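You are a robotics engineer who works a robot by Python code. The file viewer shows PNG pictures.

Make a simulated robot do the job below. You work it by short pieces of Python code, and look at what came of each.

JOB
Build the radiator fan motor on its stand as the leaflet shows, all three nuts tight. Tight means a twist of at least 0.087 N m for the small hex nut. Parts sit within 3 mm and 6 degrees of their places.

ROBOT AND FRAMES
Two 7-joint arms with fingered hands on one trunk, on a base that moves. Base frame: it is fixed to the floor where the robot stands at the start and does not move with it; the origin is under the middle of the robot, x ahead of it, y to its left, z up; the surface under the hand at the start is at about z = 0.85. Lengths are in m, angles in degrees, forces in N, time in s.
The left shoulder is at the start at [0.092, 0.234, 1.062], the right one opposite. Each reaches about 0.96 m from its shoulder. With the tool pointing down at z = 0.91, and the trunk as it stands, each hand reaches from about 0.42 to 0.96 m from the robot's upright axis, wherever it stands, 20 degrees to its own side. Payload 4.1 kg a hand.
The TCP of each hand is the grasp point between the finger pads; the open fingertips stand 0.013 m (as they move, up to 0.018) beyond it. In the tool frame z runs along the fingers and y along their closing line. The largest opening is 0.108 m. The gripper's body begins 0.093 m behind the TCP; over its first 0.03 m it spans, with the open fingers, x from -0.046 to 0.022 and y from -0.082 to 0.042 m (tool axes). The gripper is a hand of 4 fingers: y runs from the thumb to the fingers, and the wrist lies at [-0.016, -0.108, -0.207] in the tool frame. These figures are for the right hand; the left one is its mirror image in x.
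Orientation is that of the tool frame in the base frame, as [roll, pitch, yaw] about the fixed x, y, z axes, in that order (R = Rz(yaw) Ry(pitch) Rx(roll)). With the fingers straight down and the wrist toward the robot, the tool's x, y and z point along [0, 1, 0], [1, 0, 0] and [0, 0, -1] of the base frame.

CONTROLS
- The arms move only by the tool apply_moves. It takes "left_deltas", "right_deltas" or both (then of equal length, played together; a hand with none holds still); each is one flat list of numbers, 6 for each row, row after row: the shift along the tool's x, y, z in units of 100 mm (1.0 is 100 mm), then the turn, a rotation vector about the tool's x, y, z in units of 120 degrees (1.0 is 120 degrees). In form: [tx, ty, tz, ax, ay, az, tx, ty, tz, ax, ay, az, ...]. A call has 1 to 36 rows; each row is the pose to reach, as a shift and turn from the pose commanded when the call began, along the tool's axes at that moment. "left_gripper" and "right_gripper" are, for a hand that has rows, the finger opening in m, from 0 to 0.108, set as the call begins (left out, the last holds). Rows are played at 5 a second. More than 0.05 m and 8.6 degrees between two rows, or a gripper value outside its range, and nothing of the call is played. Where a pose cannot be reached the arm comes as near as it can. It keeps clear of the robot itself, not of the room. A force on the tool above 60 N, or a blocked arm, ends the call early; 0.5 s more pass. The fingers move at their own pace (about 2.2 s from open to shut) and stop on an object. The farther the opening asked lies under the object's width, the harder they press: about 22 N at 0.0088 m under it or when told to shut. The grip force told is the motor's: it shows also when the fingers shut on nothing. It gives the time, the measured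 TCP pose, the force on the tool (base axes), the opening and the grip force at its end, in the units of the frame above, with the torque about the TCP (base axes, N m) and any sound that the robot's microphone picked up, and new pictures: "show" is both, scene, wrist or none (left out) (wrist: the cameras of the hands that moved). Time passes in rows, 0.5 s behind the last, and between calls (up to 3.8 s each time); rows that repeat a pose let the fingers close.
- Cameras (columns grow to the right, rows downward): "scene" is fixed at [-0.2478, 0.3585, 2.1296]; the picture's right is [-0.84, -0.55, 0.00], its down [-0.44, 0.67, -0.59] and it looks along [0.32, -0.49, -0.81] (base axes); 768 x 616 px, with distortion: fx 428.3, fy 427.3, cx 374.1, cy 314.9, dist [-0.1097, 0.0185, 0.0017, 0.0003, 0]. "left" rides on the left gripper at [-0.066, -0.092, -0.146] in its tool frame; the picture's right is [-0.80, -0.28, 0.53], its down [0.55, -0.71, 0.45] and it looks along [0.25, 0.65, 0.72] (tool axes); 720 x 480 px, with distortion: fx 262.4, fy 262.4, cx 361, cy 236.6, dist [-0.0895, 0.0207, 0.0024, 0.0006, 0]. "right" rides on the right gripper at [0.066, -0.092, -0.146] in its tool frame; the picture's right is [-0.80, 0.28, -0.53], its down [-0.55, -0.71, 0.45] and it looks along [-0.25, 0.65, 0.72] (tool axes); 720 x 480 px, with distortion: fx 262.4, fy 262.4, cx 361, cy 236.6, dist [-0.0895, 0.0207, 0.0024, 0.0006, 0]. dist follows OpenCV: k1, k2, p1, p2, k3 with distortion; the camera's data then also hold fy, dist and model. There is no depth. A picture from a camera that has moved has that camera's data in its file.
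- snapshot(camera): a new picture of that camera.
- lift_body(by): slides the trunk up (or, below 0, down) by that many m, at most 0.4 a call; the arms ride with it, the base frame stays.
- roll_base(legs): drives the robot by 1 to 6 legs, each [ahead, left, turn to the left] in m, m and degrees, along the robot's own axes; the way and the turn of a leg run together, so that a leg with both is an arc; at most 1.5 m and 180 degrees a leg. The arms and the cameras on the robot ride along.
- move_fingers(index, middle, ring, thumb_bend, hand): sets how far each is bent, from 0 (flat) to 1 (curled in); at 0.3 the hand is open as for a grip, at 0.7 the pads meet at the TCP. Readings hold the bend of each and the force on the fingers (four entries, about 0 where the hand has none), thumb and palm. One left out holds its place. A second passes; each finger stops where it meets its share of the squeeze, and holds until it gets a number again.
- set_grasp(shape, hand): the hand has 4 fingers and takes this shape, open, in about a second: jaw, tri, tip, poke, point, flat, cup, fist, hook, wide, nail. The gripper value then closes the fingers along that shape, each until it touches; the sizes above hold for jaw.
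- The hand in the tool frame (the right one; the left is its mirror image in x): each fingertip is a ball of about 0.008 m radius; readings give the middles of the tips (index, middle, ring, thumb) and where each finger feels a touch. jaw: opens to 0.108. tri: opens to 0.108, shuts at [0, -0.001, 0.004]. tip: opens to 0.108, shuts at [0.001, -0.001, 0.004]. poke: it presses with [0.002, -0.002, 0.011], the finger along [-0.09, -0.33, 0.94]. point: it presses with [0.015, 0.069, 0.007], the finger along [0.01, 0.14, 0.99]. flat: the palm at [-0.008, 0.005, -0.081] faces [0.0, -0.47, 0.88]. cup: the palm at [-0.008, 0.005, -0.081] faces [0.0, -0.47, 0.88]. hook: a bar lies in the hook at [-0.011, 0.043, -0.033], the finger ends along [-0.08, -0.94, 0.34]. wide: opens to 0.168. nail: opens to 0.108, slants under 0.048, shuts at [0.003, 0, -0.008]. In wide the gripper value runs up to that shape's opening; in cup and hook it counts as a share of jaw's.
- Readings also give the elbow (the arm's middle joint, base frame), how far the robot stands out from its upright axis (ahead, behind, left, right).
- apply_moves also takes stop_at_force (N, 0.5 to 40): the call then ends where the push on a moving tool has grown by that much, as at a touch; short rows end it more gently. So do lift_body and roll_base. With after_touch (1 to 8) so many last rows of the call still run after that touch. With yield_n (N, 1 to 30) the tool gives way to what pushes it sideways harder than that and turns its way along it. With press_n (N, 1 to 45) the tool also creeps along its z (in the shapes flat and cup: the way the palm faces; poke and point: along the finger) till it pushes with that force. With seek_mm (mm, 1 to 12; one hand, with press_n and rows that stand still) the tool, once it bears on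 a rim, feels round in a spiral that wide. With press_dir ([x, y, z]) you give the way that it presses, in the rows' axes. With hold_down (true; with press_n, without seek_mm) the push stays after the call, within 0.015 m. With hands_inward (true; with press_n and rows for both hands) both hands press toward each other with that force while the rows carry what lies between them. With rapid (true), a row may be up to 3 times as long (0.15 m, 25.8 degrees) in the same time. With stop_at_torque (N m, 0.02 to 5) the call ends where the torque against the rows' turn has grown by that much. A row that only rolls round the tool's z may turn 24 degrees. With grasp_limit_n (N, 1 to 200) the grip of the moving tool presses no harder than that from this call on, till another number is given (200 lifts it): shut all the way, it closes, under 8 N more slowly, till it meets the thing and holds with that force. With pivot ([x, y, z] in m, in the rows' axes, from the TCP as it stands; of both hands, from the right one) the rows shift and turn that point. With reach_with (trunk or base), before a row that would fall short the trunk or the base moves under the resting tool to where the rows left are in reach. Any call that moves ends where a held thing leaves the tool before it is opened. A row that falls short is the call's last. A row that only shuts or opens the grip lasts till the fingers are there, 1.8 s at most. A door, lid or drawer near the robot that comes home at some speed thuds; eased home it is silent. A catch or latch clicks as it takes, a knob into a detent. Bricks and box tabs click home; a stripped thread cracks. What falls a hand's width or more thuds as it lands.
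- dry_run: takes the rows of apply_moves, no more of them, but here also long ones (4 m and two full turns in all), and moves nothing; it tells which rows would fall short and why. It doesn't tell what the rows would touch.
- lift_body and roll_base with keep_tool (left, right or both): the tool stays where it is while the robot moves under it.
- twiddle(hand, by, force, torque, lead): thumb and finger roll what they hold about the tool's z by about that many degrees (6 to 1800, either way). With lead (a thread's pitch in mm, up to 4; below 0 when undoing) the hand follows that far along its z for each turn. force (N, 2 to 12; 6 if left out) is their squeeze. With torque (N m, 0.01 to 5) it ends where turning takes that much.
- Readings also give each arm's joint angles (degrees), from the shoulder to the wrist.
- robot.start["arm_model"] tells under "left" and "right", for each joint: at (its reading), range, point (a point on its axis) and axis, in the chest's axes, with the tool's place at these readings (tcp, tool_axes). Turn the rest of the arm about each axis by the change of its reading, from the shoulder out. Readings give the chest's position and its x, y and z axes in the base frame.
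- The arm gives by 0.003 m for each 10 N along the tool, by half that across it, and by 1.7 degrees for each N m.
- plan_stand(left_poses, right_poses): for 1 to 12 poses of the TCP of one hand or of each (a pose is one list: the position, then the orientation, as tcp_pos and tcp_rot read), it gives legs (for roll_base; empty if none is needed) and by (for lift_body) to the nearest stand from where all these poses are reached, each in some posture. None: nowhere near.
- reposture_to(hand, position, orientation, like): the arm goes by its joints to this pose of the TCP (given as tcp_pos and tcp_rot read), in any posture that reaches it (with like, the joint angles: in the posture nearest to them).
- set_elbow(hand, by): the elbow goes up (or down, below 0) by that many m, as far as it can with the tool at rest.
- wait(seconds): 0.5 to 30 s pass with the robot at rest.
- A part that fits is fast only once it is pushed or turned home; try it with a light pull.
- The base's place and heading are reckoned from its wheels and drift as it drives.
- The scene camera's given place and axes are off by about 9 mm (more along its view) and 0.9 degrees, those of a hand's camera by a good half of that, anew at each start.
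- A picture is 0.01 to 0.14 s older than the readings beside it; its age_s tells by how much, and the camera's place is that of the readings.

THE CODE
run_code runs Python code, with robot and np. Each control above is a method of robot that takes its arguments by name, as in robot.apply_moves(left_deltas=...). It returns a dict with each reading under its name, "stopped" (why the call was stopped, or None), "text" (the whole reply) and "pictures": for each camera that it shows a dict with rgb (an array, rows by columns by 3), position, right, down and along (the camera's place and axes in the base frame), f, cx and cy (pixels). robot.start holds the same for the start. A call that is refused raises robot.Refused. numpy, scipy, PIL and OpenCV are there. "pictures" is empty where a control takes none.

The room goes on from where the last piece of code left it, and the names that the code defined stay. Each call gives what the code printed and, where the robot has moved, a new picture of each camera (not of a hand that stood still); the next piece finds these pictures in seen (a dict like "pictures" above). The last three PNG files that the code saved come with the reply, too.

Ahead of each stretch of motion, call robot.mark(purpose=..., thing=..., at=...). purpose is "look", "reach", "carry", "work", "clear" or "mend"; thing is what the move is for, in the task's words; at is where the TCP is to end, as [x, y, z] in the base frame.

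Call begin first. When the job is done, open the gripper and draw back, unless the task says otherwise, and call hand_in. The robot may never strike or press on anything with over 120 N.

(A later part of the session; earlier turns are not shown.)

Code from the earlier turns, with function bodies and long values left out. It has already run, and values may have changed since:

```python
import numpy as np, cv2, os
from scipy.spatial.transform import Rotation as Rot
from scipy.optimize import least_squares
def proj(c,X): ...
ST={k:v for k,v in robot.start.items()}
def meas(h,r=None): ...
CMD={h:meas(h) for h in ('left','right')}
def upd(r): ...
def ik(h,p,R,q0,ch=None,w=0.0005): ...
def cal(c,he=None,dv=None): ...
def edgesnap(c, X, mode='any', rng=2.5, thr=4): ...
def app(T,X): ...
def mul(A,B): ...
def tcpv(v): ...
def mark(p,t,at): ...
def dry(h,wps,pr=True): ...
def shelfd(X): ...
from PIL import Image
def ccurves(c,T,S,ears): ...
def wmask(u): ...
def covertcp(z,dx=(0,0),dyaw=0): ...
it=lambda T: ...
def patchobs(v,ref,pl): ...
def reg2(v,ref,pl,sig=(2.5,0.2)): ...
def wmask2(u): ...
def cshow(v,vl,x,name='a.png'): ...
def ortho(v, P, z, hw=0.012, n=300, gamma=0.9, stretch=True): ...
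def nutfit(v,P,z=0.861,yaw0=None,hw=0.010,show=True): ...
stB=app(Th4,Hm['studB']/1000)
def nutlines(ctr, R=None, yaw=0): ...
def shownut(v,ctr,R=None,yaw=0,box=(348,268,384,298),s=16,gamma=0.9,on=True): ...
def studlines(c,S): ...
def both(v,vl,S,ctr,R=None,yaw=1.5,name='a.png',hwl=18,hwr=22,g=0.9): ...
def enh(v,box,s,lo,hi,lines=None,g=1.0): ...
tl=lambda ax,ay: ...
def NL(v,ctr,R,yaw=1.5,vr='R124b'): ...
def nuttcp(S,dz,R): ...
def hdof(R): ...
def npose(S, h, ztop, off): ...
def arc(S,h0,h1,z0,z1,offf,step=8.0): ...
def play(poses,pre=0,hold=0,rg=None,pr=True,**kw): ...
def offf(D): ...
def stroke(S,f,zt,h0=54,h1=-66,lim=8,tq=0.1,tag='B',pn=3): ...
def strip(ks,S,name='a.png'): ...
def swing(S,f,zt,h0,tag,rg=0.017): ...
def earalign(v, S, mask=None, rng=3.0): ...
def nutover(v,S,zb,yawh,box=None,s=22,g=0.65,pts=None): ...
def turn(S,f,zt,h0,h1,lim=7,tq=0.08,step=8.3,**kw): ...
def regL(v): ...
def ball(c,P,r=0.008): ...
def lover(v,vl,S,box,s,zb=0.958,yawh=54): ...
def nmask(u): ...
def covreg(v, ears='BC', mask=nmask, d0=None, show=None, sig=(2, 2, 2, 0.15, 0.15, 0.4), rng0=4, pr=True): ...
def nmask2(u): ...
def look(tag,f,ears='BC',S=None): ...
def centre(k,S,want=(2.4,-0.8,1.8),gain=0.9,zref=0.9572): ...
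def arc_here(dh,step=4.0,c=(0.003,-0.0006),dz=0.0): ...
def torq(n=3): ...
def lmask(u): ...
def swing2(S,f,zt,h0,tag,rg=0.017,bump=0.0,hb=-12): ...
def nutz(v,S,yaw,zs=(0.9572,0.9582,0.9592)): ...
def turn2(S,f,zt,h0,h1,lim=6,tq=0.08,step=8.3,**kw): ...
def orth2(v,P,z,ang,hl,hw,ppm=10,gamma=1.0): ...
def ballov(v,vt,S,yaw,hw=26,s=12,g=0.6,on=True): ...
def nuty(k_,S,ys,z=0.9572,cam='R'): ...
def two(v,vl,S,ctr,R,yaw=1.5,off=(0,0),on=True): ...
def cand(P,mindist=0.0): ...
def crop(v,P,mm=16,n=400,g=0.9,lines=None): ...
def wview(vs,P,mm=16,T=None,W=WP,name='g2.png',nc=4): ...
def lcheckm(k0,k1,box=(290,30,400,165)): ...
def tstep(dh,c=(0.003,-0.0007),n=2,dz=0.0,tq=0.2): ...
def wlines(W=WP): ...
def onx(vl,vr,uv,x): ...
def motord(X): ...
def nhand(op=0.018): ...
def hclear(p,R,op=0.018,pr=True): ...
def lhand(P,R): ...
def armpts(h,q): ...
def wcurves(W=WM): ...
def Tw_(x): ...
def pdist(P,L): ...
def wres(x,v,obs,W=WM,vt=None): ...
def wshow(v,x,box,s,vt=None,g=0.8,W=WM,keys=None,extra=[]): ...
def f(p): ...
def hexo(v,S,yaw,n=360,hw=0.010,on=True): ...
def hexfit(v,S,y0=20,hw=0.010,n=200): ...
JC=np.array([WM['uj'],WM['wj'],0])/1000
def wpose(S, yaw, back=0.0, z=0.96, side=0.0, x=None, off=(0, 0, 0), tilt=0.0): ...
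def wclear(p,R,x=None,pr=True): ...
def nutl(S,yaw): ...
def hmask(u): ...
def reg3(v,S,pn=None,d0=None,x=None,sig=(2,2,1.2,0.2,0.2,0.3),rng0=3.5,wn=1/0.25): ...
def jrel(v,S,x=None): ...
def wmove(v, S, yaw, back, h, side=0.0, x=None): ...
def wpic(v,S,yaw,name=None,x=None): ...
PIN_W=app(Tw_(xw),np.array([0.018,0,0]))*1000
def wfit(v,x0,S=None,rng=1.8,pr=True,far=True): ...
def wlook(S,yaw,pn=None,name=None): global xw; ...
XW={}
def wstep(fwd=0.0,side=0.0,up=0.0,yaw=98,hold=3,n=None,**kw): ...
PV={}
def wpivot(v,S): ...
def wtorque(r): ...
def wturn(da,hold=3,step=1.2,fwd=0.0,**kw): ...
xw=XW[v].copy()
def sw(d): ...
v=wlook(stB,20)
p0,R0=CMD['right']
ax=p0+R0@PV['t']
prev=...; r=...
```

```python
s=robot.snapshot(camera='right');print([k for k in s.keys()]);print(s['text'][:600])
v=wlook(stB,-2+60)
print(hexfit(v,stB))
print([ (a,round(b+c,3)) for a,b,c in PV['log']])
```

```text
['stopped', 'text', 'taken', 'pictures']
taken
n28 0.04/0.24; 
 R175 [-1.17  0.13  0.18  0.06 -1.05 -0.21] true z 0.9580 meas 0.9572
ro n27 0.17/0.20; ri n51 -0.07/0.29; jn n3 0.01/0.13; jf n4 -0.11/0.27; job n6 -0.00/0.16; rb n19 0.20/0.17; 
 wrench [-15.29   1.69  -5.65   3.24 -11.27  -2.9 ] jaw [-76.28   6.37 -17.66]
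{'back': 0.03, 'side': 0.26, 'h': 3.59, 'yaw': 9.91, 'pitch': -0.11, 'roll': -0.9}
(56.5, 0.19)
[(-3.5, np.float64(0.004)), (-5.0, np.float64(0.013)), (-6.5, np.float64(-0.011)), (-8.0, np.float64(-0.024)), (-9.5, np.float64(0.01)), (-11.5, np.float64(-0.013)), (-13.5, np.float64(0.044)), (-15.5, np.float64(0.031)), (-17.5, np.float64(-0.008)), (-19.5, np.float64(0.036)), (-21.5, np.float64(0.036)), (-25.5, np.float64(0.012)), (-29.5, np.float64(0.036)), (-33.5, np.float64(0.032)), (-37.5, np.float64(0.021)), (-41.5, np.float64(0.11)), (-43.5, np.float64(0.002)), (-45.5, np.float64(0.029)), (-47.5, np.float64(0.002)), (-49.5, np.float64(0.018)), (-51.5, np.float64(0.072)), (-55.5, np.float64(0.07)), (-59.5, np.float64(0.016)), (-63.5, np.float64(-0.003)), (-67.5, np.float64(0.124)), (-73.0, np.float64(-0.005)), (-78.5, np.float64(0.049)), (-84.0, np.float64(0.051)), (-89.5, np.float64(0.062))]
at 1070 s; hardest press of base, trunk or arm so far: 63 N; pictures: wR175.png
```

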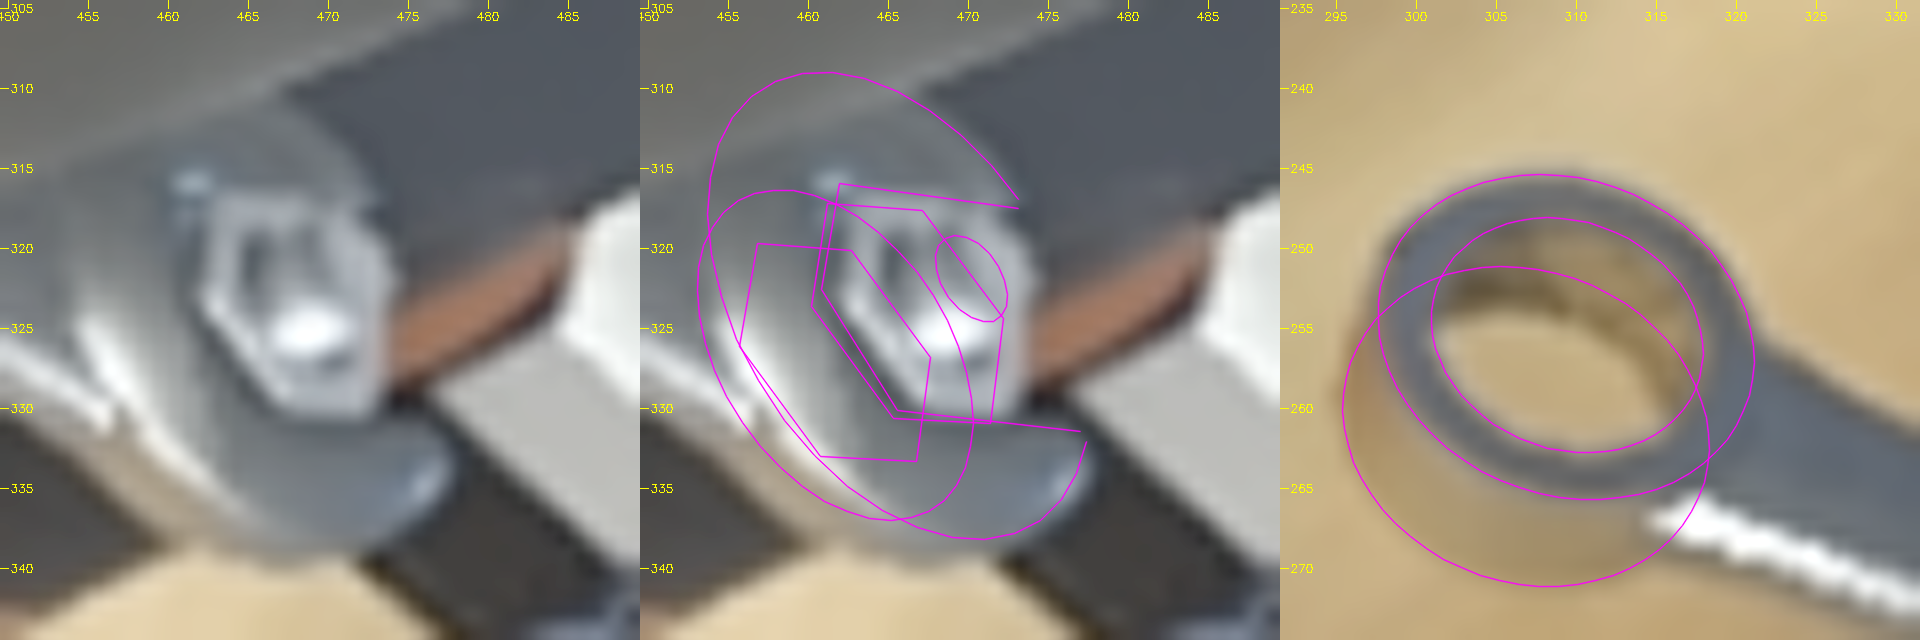

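```python
def wavg(n=5,s=0.5):
    o=[]
    for i in range(n):
        r=upd(robot.wait(seconds=s));o.append(wtorque(r))
    o=np.array(o);m=o.mean(0);print('mean Tz %.3f rxF %.3f twist %.3f +- %.3f | radial %.2f up %.2f'%(m[0],m[1],m[0]+m[1],(o[:,0]+o[:,1]).std()/np.sqrt(max(n-1,1)),m[2],m[3]),np.round(o[:,0],2),np.round(o[:,1],3));return m[0]+m[1]
wavg(6,1.0)
q=np.array(ST['right_joint angles'])
for yaw in range(10,200,15):
    p,R=wpose(stB,yaw,0.0015,0.9605);q,e=ik('right',p,R,q);X,r_=armpts('right',q)
    p2,R2=wpose(stB,yaw,0.013,0.9605)
    print(yaw,np.round(p,3),np.round(q),round(e,1),'shelf %.3f'%(shelfd(X)-r_).min(),'|',hclear(p,R,0.012,pr=False)[1],'|',wclear(p,R))
```

```text
mean Tz -0.012 rxF 0.078 twist 0.066 +- 0.007 | radial -0.31 up 0.99 [-0.05 -0.02  0.    0.01 -0.01  0.  ] [0.098 0.074 0.067 0.084 0.063 0.08 ]
10 [0.622 0.225 0.958] [110.   6. -98.  60. -88. 103. -25.] 0.0 shelf 0.095 | can 25.8 boss 39.3 studB 40.4 | can 0.8 earB 1.1 zmin 0.9570
25 [0.614 0.245 0.958] [111.   7. -97.  67. -92.  97. -32.] 0.0 shelf 0.105 | can 29.8 studB 40.4 earB 44.1 | can 0.8 earB 1.1 zmin 0.9570
40 [0.603 0.262 0.958] [113.   9. -97.  75. -97.  91. -38.] 0.0 shelf 0.105 | can 34.9 studB 40.4 earB 44.1 | can 0.8 earB 1.1 zmin 0.9570
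55 [0.587 0.275 0.958] [ 114.   12.  -96.   83. -101.   84.  -45.] 0.0 shelf 0.112 | studB 40.4 can 40.8 earB 44.1 | can 0.8 earB 1.1 zmin 0.9570
70 [0.568 0.284 0.958] [ 114.   15.  -95.   90. -106.   77.  -51.] 0.0 shelf 0.135 | studB 40.4 earB 44.1 can 46.5 | can 0.9 earB 1.1 zmin 0.9570
85 [0.547 0.288 0.958] [ 114.   18.  -95.   97. -110.   70.  -59.] 0.0 shelf 0.170 | studB 40.4 earB 44.1 can 51.3 | earB 1.1 can 1.9 zmin 0.9570
100 [0.526 0.286 0.958] [ 113.   23.  -94.  103. -114.   62.  -68.] 0.0 shelf 0.186 | studB 40.4 earB 44.1 can 54.9 | earB 1.1 can 1.1 zmin 0.9570
115 [0.506 0.279 0.958] [ 112.   27.  -95.  107. -115.   52.  -80.] 0.0 shelf 0.186 | studB 40.4 earB 44.1 can 56.4 | can 0.8 earB 1.1 zmin 0.9570
130 [0.489 0.267 0.958] [ 111.   31.  -97.  110. -112.   40.  -96.] 0.0 shelf 0.192 | studB 40.4 earB 44.1 can 54.9 | can 0.8 earB 1.1 zmin 0.9570
145 [0.476 0.252 0.958] [ 108.   36.  -98.  109. -101.   30. -122.] 0.0 shelf 0.204 | studB 40.4 earB 44.1 conn 49.8 | can 0.8 earB 1.1 zmin 0.9570
160 [0.467 0.233 0.958] [  98.   40.  -91.  107.  -84.   33. -158.] 0.0 shelf 0.222 | conn 37.1 studB 40.4 earB 44.1 | can 0.8 earB 1.1 zmin 0.9570
175 [0.463 0.212 0.958] [  79.   38.  -69.  108.  -90.   54. -171.] 13.6 shelf 0.243 | conn 29.0 can 38.7 studB 40.4 | can 0.8 earB 1.1 zmin 0.9570
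190 [0.465 0.191 0.958] [  90.   43.  -81.  113.  -90.   44. -171.] 41.4 shelf 0.263 | conn 22.8 can 25.0 studB 40.4 | can 0.8 earB 1.1 zmin 0.9570
at 1076 s; hardest press of base, trunk or arm so far: 63 N; pictures: scene
```

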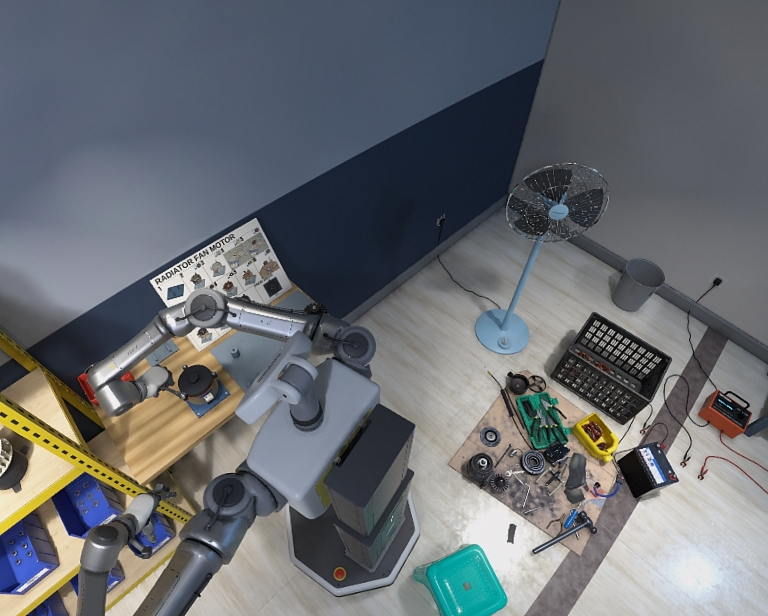

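```python
p0,R0=CMD['right'];ax=p0+R0@PV['t']
print(dry('right',[sw(-5),sw(-10)],pr=False)[:200]); print(hclear(*sw(-10),0.004,pr=False))
mark('work','tighten nut B with the wrench',sw(-10)[0])
for i in range(3):
    tz,tf,r=wturn(-3.3,step=1.1,hold=5,stop_at_force=2.5)
    if tf>0.15 or r['stopped']: break
wavg(4,1.0);print(ST['right_joint angles'])
```

```text
every row is in reach
(np.float64(0.020186443258024225), 'can 20.2 boss 33.7 studC 34.0')
t 1077.6 turned -92.8  Tz -0.04 + rxF 0.064 = 0.024 | radial -0.64 up 0.30 g 9.7 op 0.0006 16.9 13.1  
t 1079.4 turned -96.1  Tz 0.00 + rxF 0.102 = 0.102 | radial 0.55 up 0.69 g 10.5 op 0.0006 16.8 13.9  
t 1081.2 turned -99.4  Tz -0.04 + rxF 0.066 = 0.026 | radial -1.23 up 0.73 g 10.2 op 0.0006 16.3 14.1  
mean Tz -0.003 rxF 0.072 twist 0.070 +- 0.006 | radial -1.36 up 0.89 [ 0.    0.    0.   -0.01] [0.054 0.076 0.079 0.079]
[110.5, 4.1, -102.7, 53.8, -80.3, 107.2, -20.9]
at 1085 s; hardest press of base, trunk or arm so far: 63 N; pictures: scene, right
```

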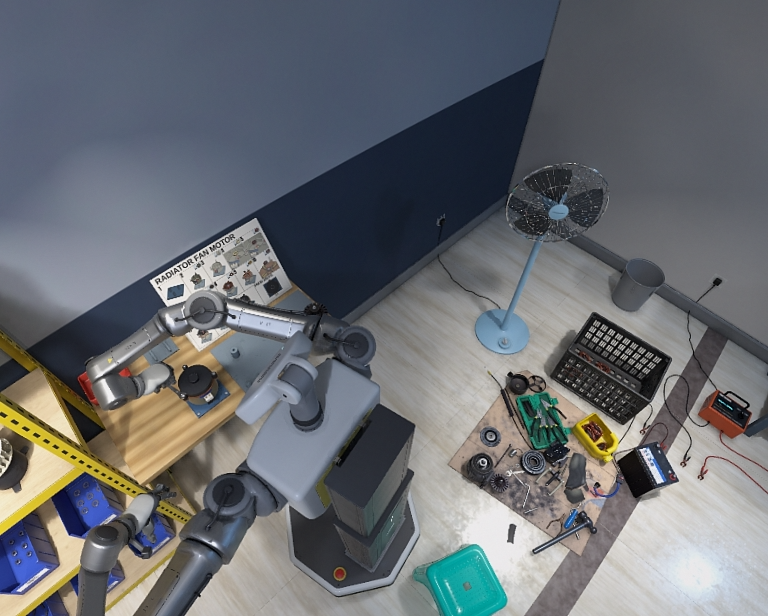

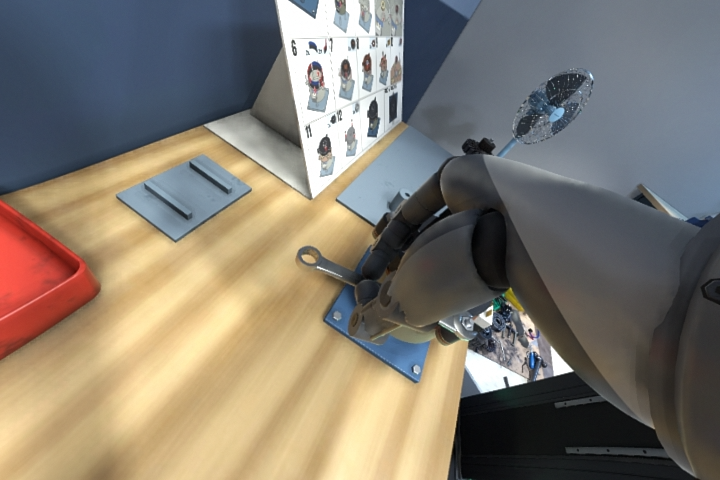

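```python
v=wlook(stB,-12+60)
print(hexfit(v,stB))
```

```text
n18 0.16/0.44; 
 R176 [-0.58  1.23 -0.34  0.12 -1.17 -0.26] true z 0.9575 meas 0.9578
ro n27 0.14/0.21; ri n54 -0.13/0.37; jn n5 -0.25/0.33; job n7 -0.11/0.10; rb n14 0.25/0.24; 
 wrench [-15.25   1.4   -5.62   2.47 -11.39  -2.66] jaw [-76.24   5.73 -17.8 ]
{'back': 1.11, 'side': -1.0, 'h': 2.99, 'yaw': -0.36, 'pitch': -0.11, 'roll': -1.39}
(48.2, 0.5)
at 1085 s; hardest press of base, trunk or arm so far: 63 N; pictures: wR176.png
```

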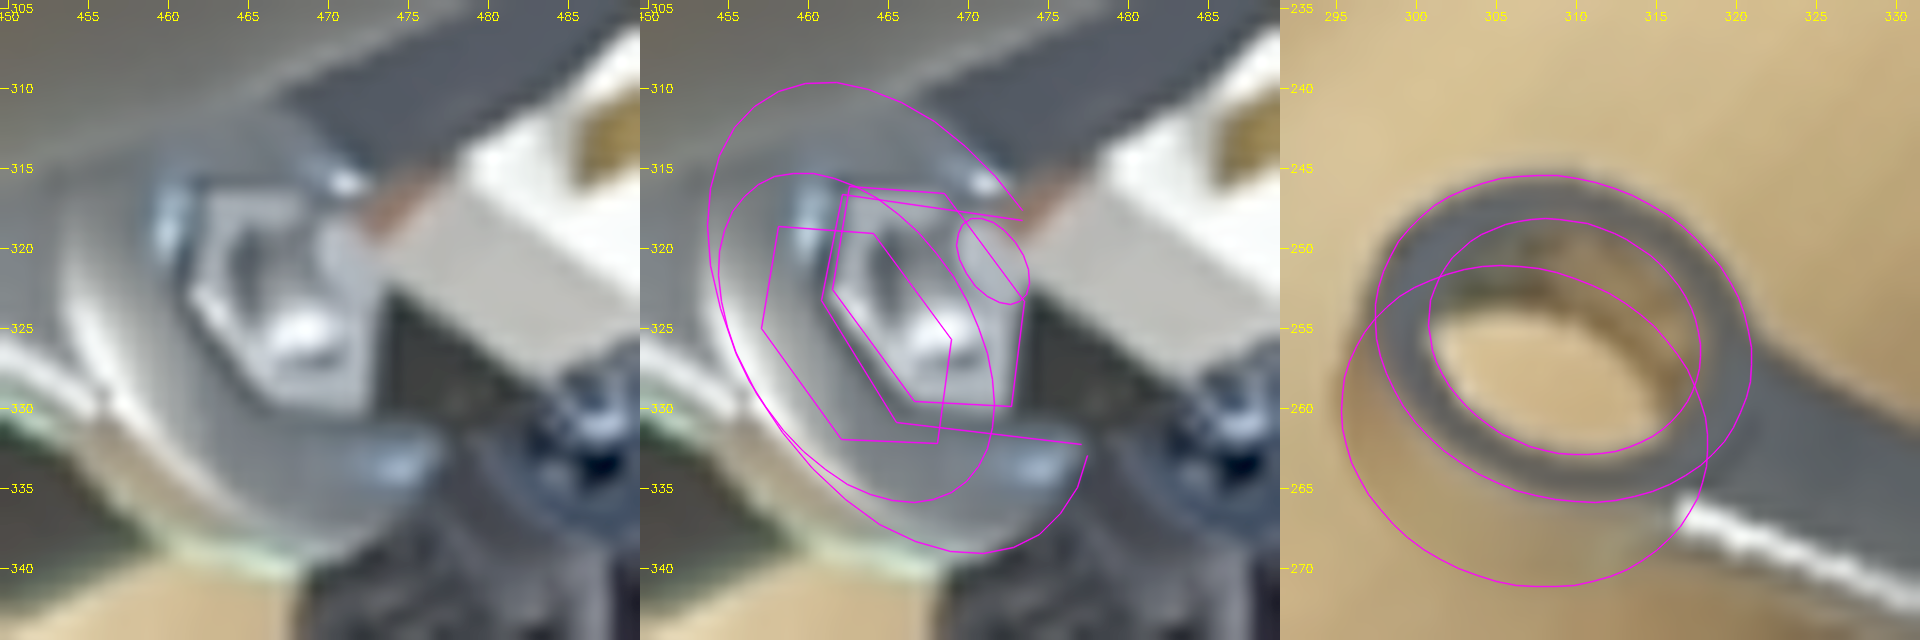

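```python
def woff(yaw,relax=3.5,back=13.0,up=0.6):
    # ease the load and slide the jaws off along their own line
    p0,R0=CMD['right'];ax=p0+R0@PV['t'];out=[]
    for s in (0.4,0.75,1.0):
        Q=Rot.from_euler('z',relax*s,degrees=True).as_matrix();out.append((ax+Q@(p0-ax),Q@R0))
    p,R=out[-1];s=np.radians(yaw+195);d=np.array([np.cos(s),np.sin(s),0])
    for f in (0.08,0.2,0.36,0.56,0.78,1.0): out.append((p-d*back/1000*f+[0,0,up/1000*min(1,f*2)],R))
    return out,ax
def warc(P,ax,da,step=6.5,shift=(0,0,0)):
    n=int(np.ceil(abs(da)/step))+2;out=[];t=np.arange(1,n+1)/n;s=t-np.sin(2*np.pi*t)/(2*np.pi)*0.45
    for a in s:
        Q=Rot.from_euler('z',da*a,degrees=True).as_matrix();out.append((ax+Q@(P[0]-ax)+np.array(shift)*a,Q@P[1]))
    return out
o1,ax=woff(3.0)
o2=warc(o1[-1],ax,120,step=5.5)
xf=xw.copy();xf[5]=-2.0
tgt=wpose(stB,123,0.0145,0.9572+0.0042,x=xf,off=(0.7,0.8,-0.9))
print(len(o1),len(o2),np.round(o2[-1][0]-tgt[0],4),np.round(np.degrees(Rot.from_matrix(o2[-1][1]@tgt[1].T).as_rotvec()),2))
print(max(np.degrees(Rot.from_matrix(a[1]@b[1].T).magnitude()) for a,b in zip(o2[1:],o2[:-1])))
for P in o1[2::3]+o2[::4]+[o2[-1]]: print(np.round(P[0],4),hclear(*P,0.004,pr=False)[1],'|',wclear(*P))
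print(dry('right',o1[-1:]+o2[3::4]+o2[-1:],pr=False)[:300])
```

```text
9 24 [ 0.0003  0.0003 -0.0014] [ 0.51 -2.74 -0.33]
7.2243858412970905
[0.6227 0.2141 0.9578] can 23.1 boss 36.1 studC 38.5 | can 2.4 earB 2.5 zmin 0.9558
[0.6271 0.2155 0.9582] can 27.1 boss 39.5 studC 40.6 | studB 0.8 earB 2.8 zmin 0.9562
[0.635  0.2181 0.9584] can 30.2 studC 44.8 boss 45.7 | studB 3.0 earB 3.1 zmin 0.9564
[0.6344 0.2226 0.9584] can 30.9 boss 47.8 studC 48.7 | studB 3.0 earB 3.1 zmin 0.9564
[0.628  0.2442 0.9584] can 35.8 studB 50.9 earB 53.5 | studB 3.1 earB 3.1 zmin 0.9564
[0.6076 0.2738 0.9584] can 46.0 studB 50.8 earB 53.4 | studB 2.9 earB 3.1 zmin 0.9564
[0.5683 0.2967 0.9584] studB 50.7 earB 53.3 can 58.1 | studB 2.7 earB 3.1 zmin 0.9564
[0.5263 0.2989 0.9584] studB 50.8 earB 53.4 can 65.2 | studB 2.7 earB 3.2 zmin 0.9564
[0.4991 0.2896 0.9584] studB 51.0 earB 53.5 can 66.9 | studB 2.9 earB 3.3 zmin 0.9564
[0.4868 0.2818 0.9584] studB 51.1 earB 53.6 can 66.2 | studB 3.0 earB 3.3 zmin 0.9564
every row is in reach
at 1085 s; hardest press of base, trunk or arm so far: 63 N; pictures: scene
```

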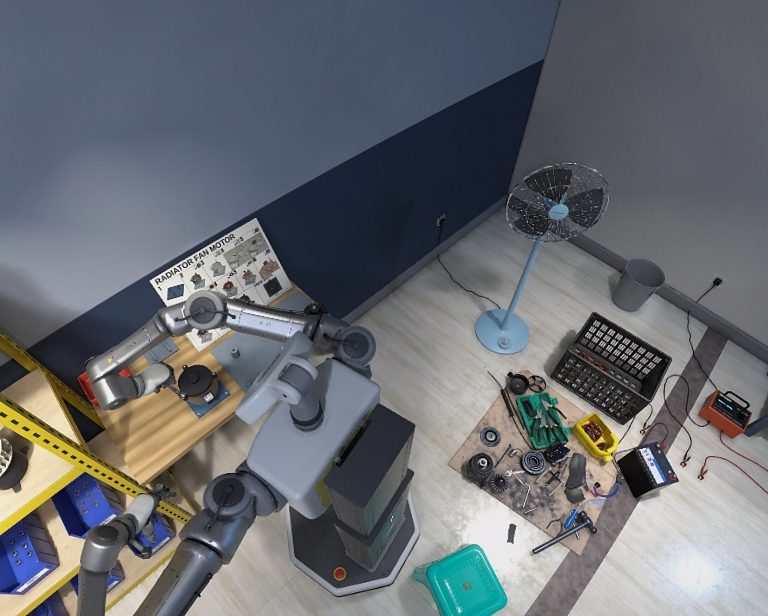

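```python
o1,ax=woff(3.0,back=14.0,up=0.7)
o2=warc(o1[-1],ax,120,step=5.5)
mark('work','swing the wrench back for another stroke on nut B',o2[-1][0])
r=play(o1+o2,hold=2,stop_at_force=4)
v=wlook(stB,48)
print(hexfit(v,stB),np.round((tcpv(v)[0]-CMD['right'][0])*1000,1))
```

```text
t 1095.6 hd 31.3 z 0.9584 op 0.0000 g 9.8 F [-0.34, 0.29, 0.67] T [-0.06, 0.0, 0.02] tips [[3.9, 8.5, -7.0], [2.2, -8.5, -8.2]] touch [[3.9, 6.6, 0.4], [3.9, -4.8, -2.3]]  
n157 0.08/0.40; n32 0.18/0.26; n35 0.46/0.09; 
 R177 [ 1.7   0.84 -1.68  0.38 -0.6   0.09] true z 0.9568 meas 0.9584
ro n27 -0.02/0.11; ri n57 0.00/0.43; jf n4 -0.11/0.31; jv1 n9 0.06/0.29; rb n19 0.07/0.12; 
 wrench [-15.15   1.98  -5.6    6.31 -11.72  -2.28] jaw [-76.09   6.33 -17.96]
{'back': 15.14, 'side': 1.57, 'h': 4.23, 'yaw': 123.47, 'pitch': -1.54, 'roll': 1.63}
(49.3, 0.28) [ 1.7  0.8 -1.7]
at 1096 s; hardest press of base, trunk or arm so far: 63 N; pictures: scene, right, wR177.png
```

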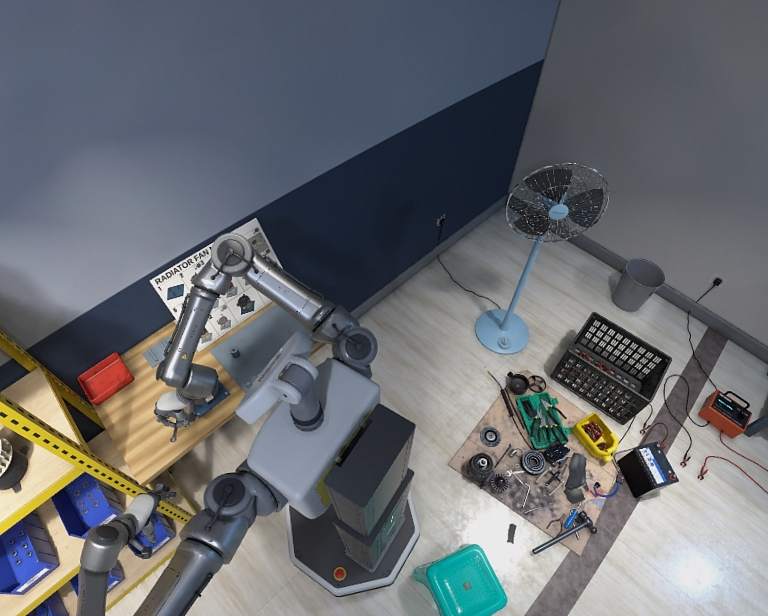

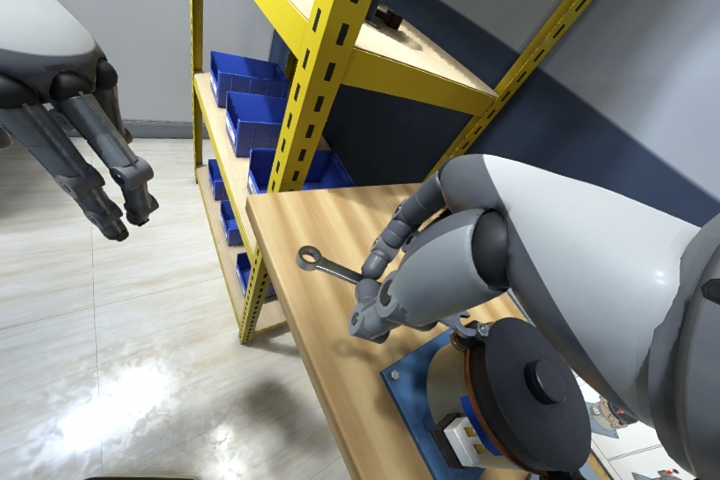

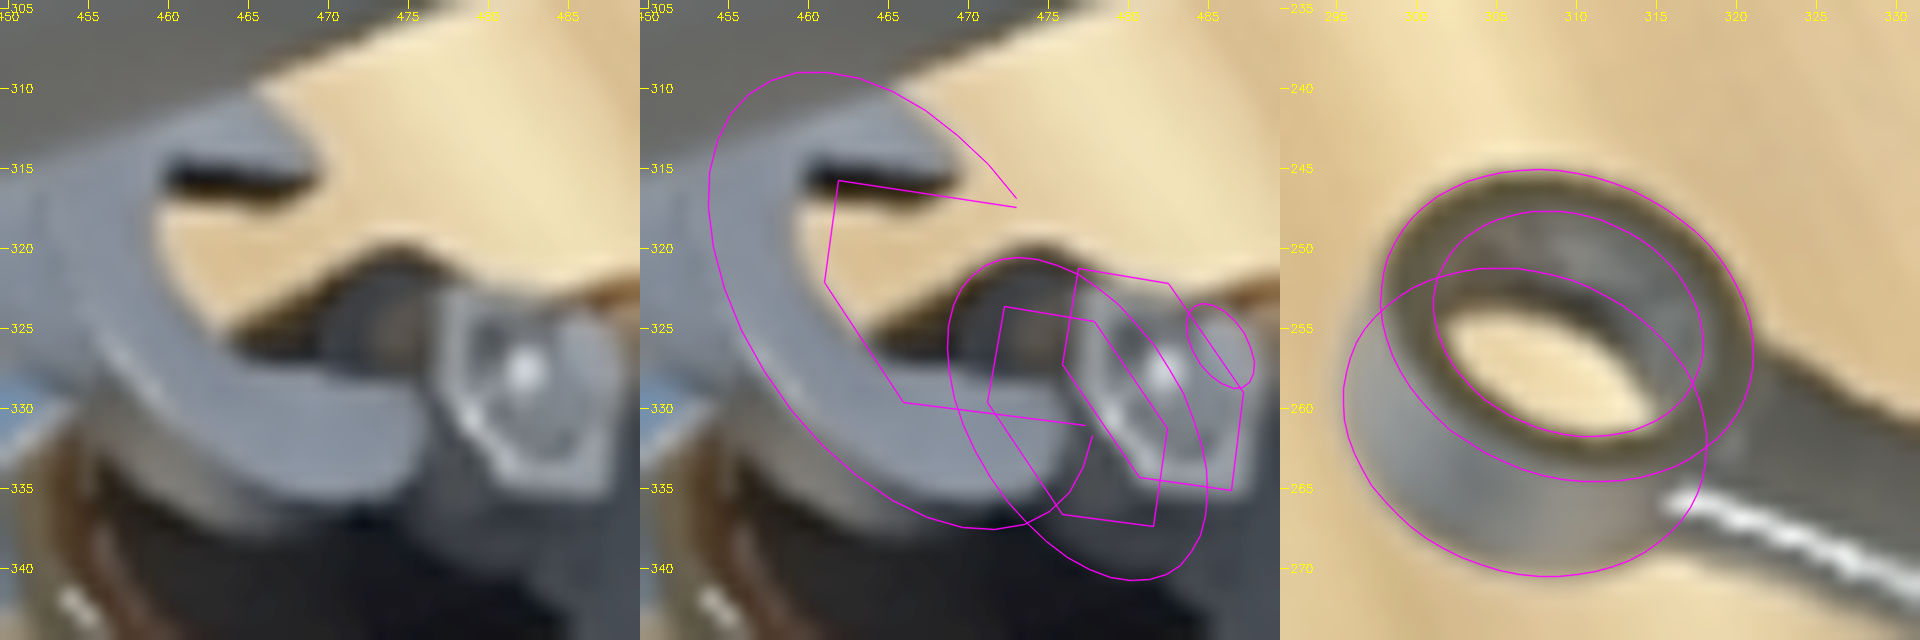

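```python
print({k:np.round(x,1).tolist() for k,x in XW.items()})
for x0 in ([-15.9,2,-5.4,4.4,-10,-2.3],[-15.7,1.8,-5.3,4.4,-9.5,-3.5],[-15.5,1.8,-5.2,4.4,-9,-4.2]):
    x=wfit('R177',np.array(x0),stB);jrel('R177',stB,x)
wpic('R177',stB,49,'a.png',x)
```

```text
{'R168': [-15.9, 1.8, -5.5, 3.6, -10.1, -1.8], 'R169': [-15.8, 2.0, -5.6, 3.7, -10.0, -1.6], 'R170': [-15.7, 2.0, -5.8, 1.9, -10.9, -1.7], 'R171': [-15.5, 2.1, -5.6, 1.4, -11.2, -2.0], 'R172': [-15.3, 2.0, -5.8, 1.7, -11.4, -2.3], 'R173': [-15.4, 1.8, -5.7, 2.9, -11.1, -1.6], 'R174': [-15.5, 2.0, -5.5, 2.6, -10.8, -2.1], 'R175': [-15.3, 1.7, -5.7, 3.2, -11.3, -2.9], 'R176': [-15.3, 1.4, -5.6, 2.5, -11.4, -2.7], 'R177': [-15.1, 2.0, -5.6, 6.3, -11.7, -2.3]}
ro n27 0.06/0.07; ri n58 0.10/0.33; jf n8 -0.13/0.31; jv1 n7 0.23/0.24; rb n19 0.14/0.11; 
 wrench [-15.17   1.49  -5.85   8.46 -11.9   -1.63] jaw [-76.12   5.39 -18.34]
{'back': 15.35, 'side': 0.5, 'h': 4.53, 'yaw': 123.05, 'pitch': -1.67, 'roll': 3.83}
ro n27 -0.01/0.12; ri n57 0.03/0.32; jf n9 0.01/0.24; jv2 n8 0.02/0.17; rb n19 0.04/0.07; 
 wrench [-15.34   1.73  -4.95   8.29 -10.23  -2.51] jaw [-76.58   6.42 -15.6 ]
{'back': 14.99, 'side': 1.93, 'h': 1.84, 'yaw': 123.91, 'pitch': -0.02, 'roll': 3.54}
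ro n27 -0.01/0.12; ri n57 0.03/0.30; jf n9 0.02/0.23; jv2 n8 0.02/0.19; rb n19 0.05/0.08; 
 wrench [-15.34   1.73  -4.95   8.3  -10.23  -2.51] jaw [-76.58   6.43 -15.6 ]
{'back': 14.99, 'side': 1.94, 'h': 1.84, 'yaw': 123.92, 'pitch': -0.01, 'roll': 3.56}
at 1096 s; hardest press of base, trunk or arm so far: 63 N; pictures: a.png
```

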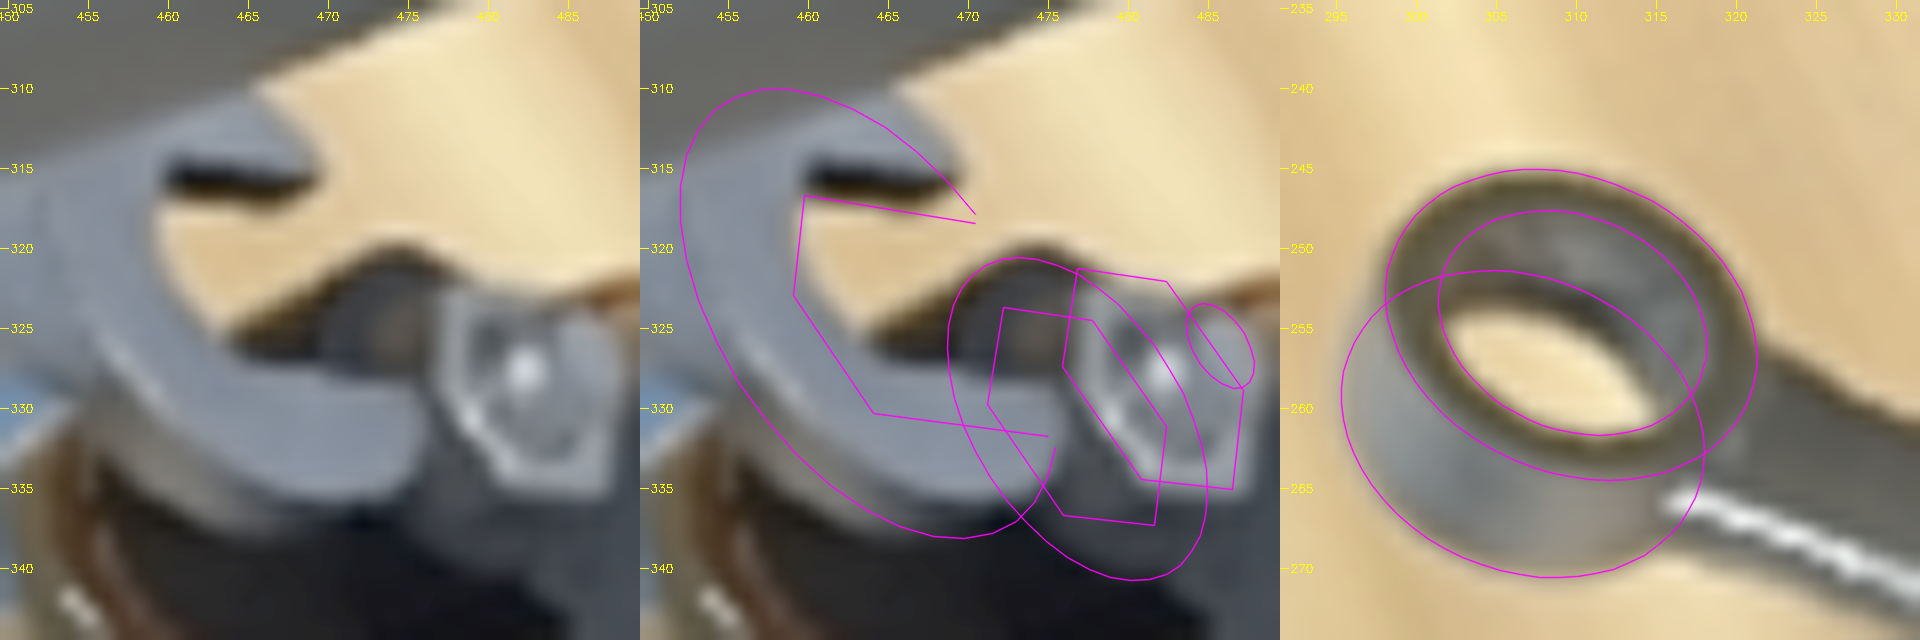

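```python
print(PIN_W,JC)
Image.fromarray(np.vstack([np.hstack([wshow(v,XW[v],(450,305,490,345),16,keys=['jn','jf','jv','jo'],g=0.7) for v in ('R168','R169','R177')]),np.hstack([wshow(v,XW[v],(292,235,332,275),16,keys=['ro','ri','rb']) for v in ('R168','R169','R177')])])).save('a.png')
```

```text
[ 1.4843  1.3132 -1.9864] [-0.0623 -0.0012  0.    ]
at 1096 s; hardest press of base, trunk or arm so far: 63 N; pictures: a.png
```

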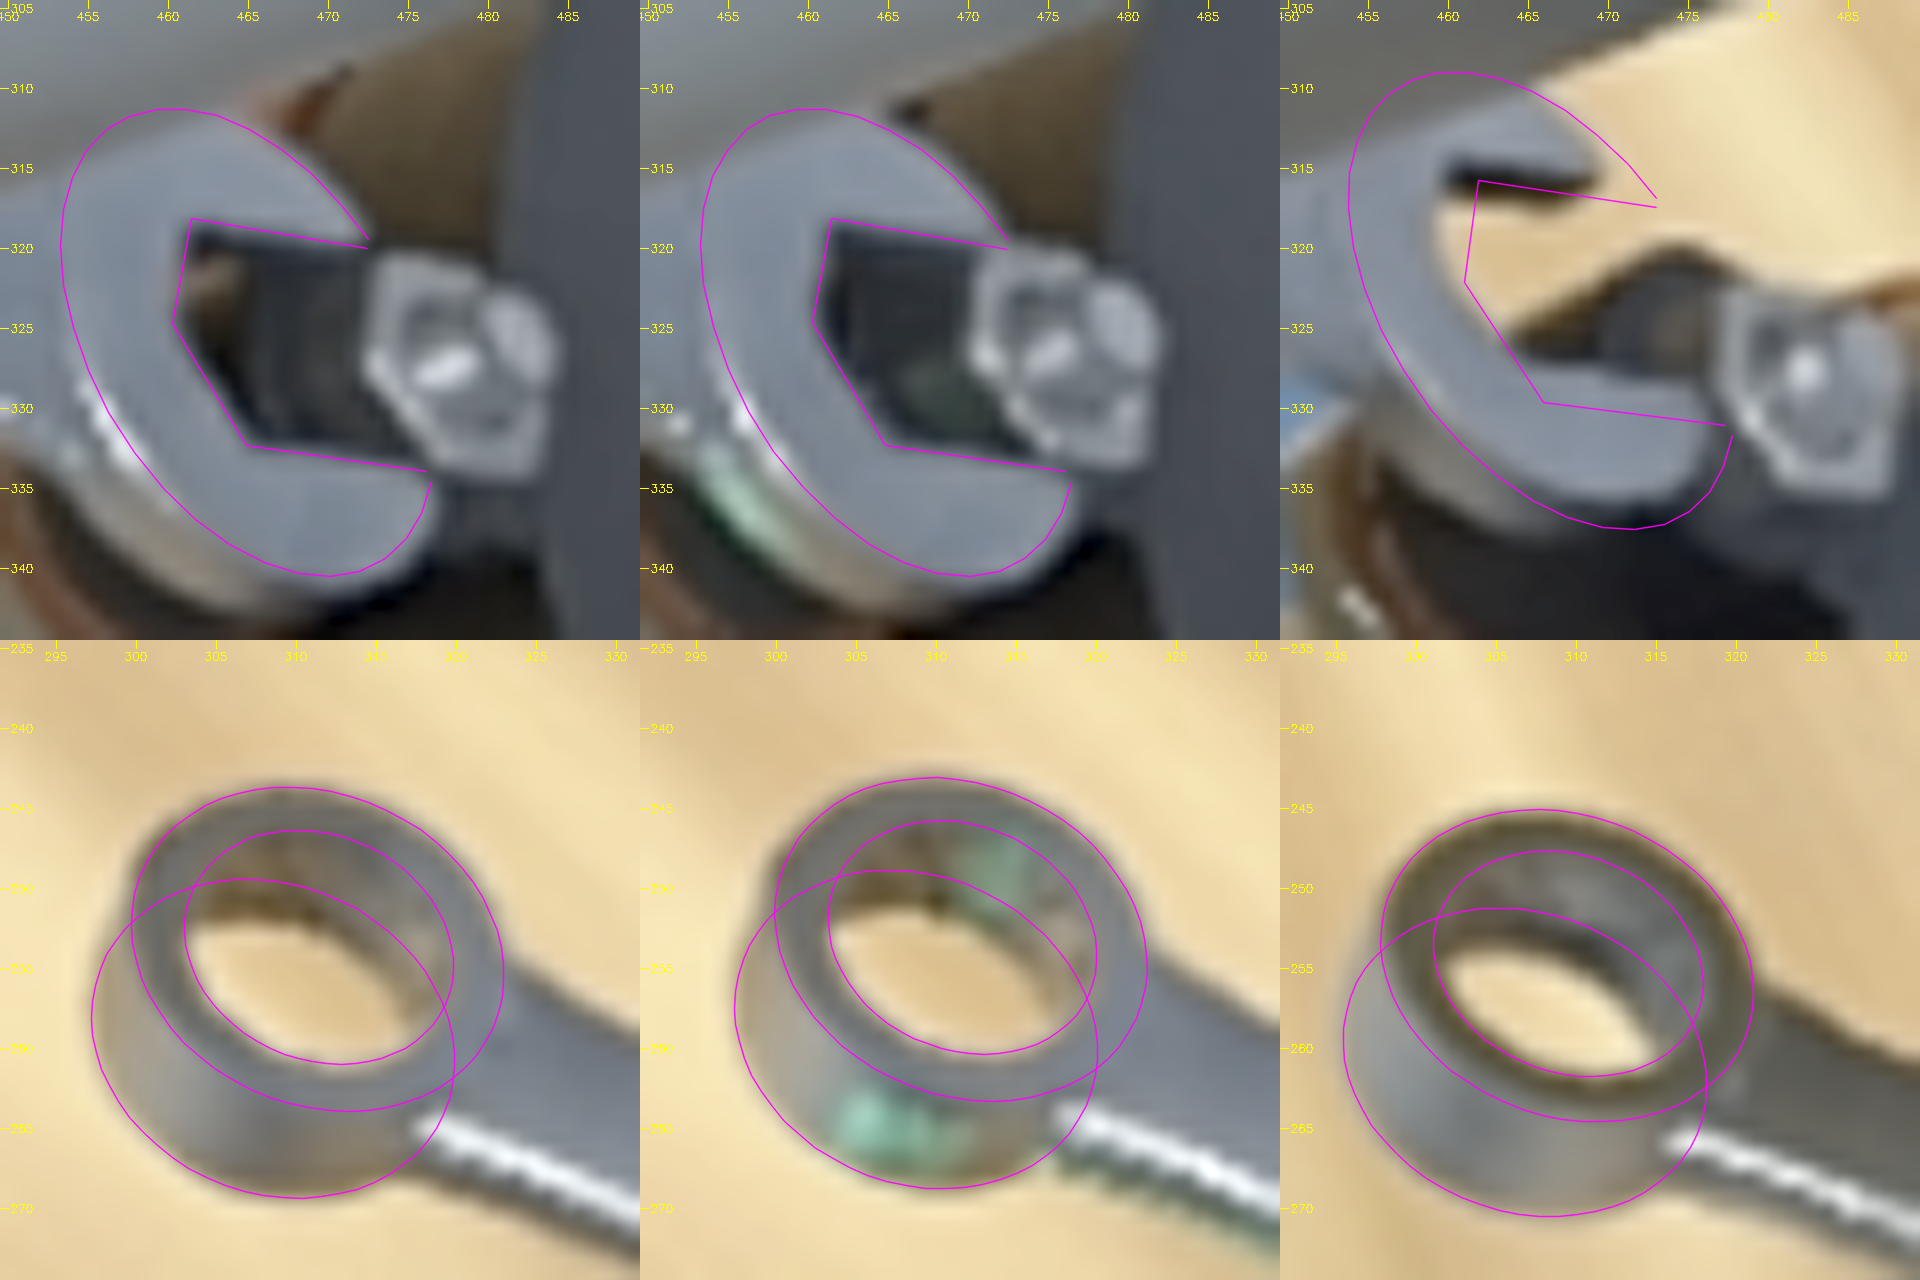

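```python
def wman(v,x0,pts,ringw=1.0):
    C=wcurves();c=cal(v)
    T=mul(tcpv(v),Tw_(x0));O={}
    for k,X in {'ro':np.vstack([C['ro'][35:],C['ro'][1:2]]),'ri':C['ri'],'rb':C['rb'][1:20]}.items():
        u=edgesnap(c,app(T,X),'any',1.2,6);O[k]=(X,u)
    def f(p):
        T=mul(tcpv(v),Tw_(p));o=[]
        for k,(X,u) in O.items():
            e=pdist(u,np.array(proj(c,app(T,X))))/0.3;o.append(ringw*min(1,np.sqrt(8/len(e)))*np.sign(e)*np.sqrt(2*np.log1p(e*e/2)))
        for k,u in pts.items(): o.append(pdist(np.array(u,float),np.array(proj(c,app(T,C[k]))))/0.3)
        return np.r_[np.concatenate(o),(app(Tw_(p),np.array([0.018,0,0]))*1000-PIN_W)/[1.5,1.0,0.8],(p[3]-x0[3])/4]
    s=least_squares(f,x0);print('cost',round(s.cost,1),np.round(s.x,2),'pin',np.round(app(Tw_(s.x),np.array([0.018,0,0]))*1000,1),'jaw',np.round(app(Tw_(s.x),JC)*1000,1));return s.x
x=wman('R177',np.array([-15.3,1.7,-5.0,6,-10.2,-3.5]),{'jn':[(465.5,327.2),(470,327.9),(474,328.5)],'jf':[(461,314.2),(465,314.6),(468,315.0)],'jv':[(459.4,318),(461,323)],'jo':[(465,334.8),(470,336),(474.3,334.6),(467,312)]})
jrel('R177',stB,x)
x2=wfit('R177',x,stB,rng=1.0);jrel('R177',stB,x2)
Image.fromarray(np.vstack([np.hstack([wshow('R177',a,(450,305,490,345),16,keys=['jn','jf','jv','jo','jfb','job'],g=0.7),wshow('R177',a,(292,235,332,275),16,keys=['ro','ri','rb']),wshow('R177',a,(310,245,390,325),8,keys=['hn','hf'])]) for a in (x,x2)])).save('a.png')
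```

```text
cost 19.2 [-15.21   2.6   -5.18   7.84 -10.43  -3.52] pin [ 2.5  1.3 -2. ] jaw [-76.3   8.3 -16. ]
{'back': 14.49, 'side': 4.02, 'h': 2.42, 'yaw': 124.87, 'pitch': -0.25, 'roll': 3.02}
ro n27 0.02/0.10; ri n57 0.07/0.27; jn n12 0.08/0.17; jf n5 0.10/0.23; jv1 n12 -0.01/0.18; jv2 n4 0.03/0.04; job n6 0.09/0.12; rb n19 0.02/0.07; 
 wrench [-15.25   2.69  -5.19   9.44 -10.3   -3.53] jaw [-76.4    8.59 -15.77]
{'back': 14.37, 'side': 4.29, 'h': 2.2, 'yaw': 125.03, 'pitch': -0.06, 'roll': 4.61}
at 1096 s; hardest press of base, trunk or arm so far: 63 N; pictures: a.png
```

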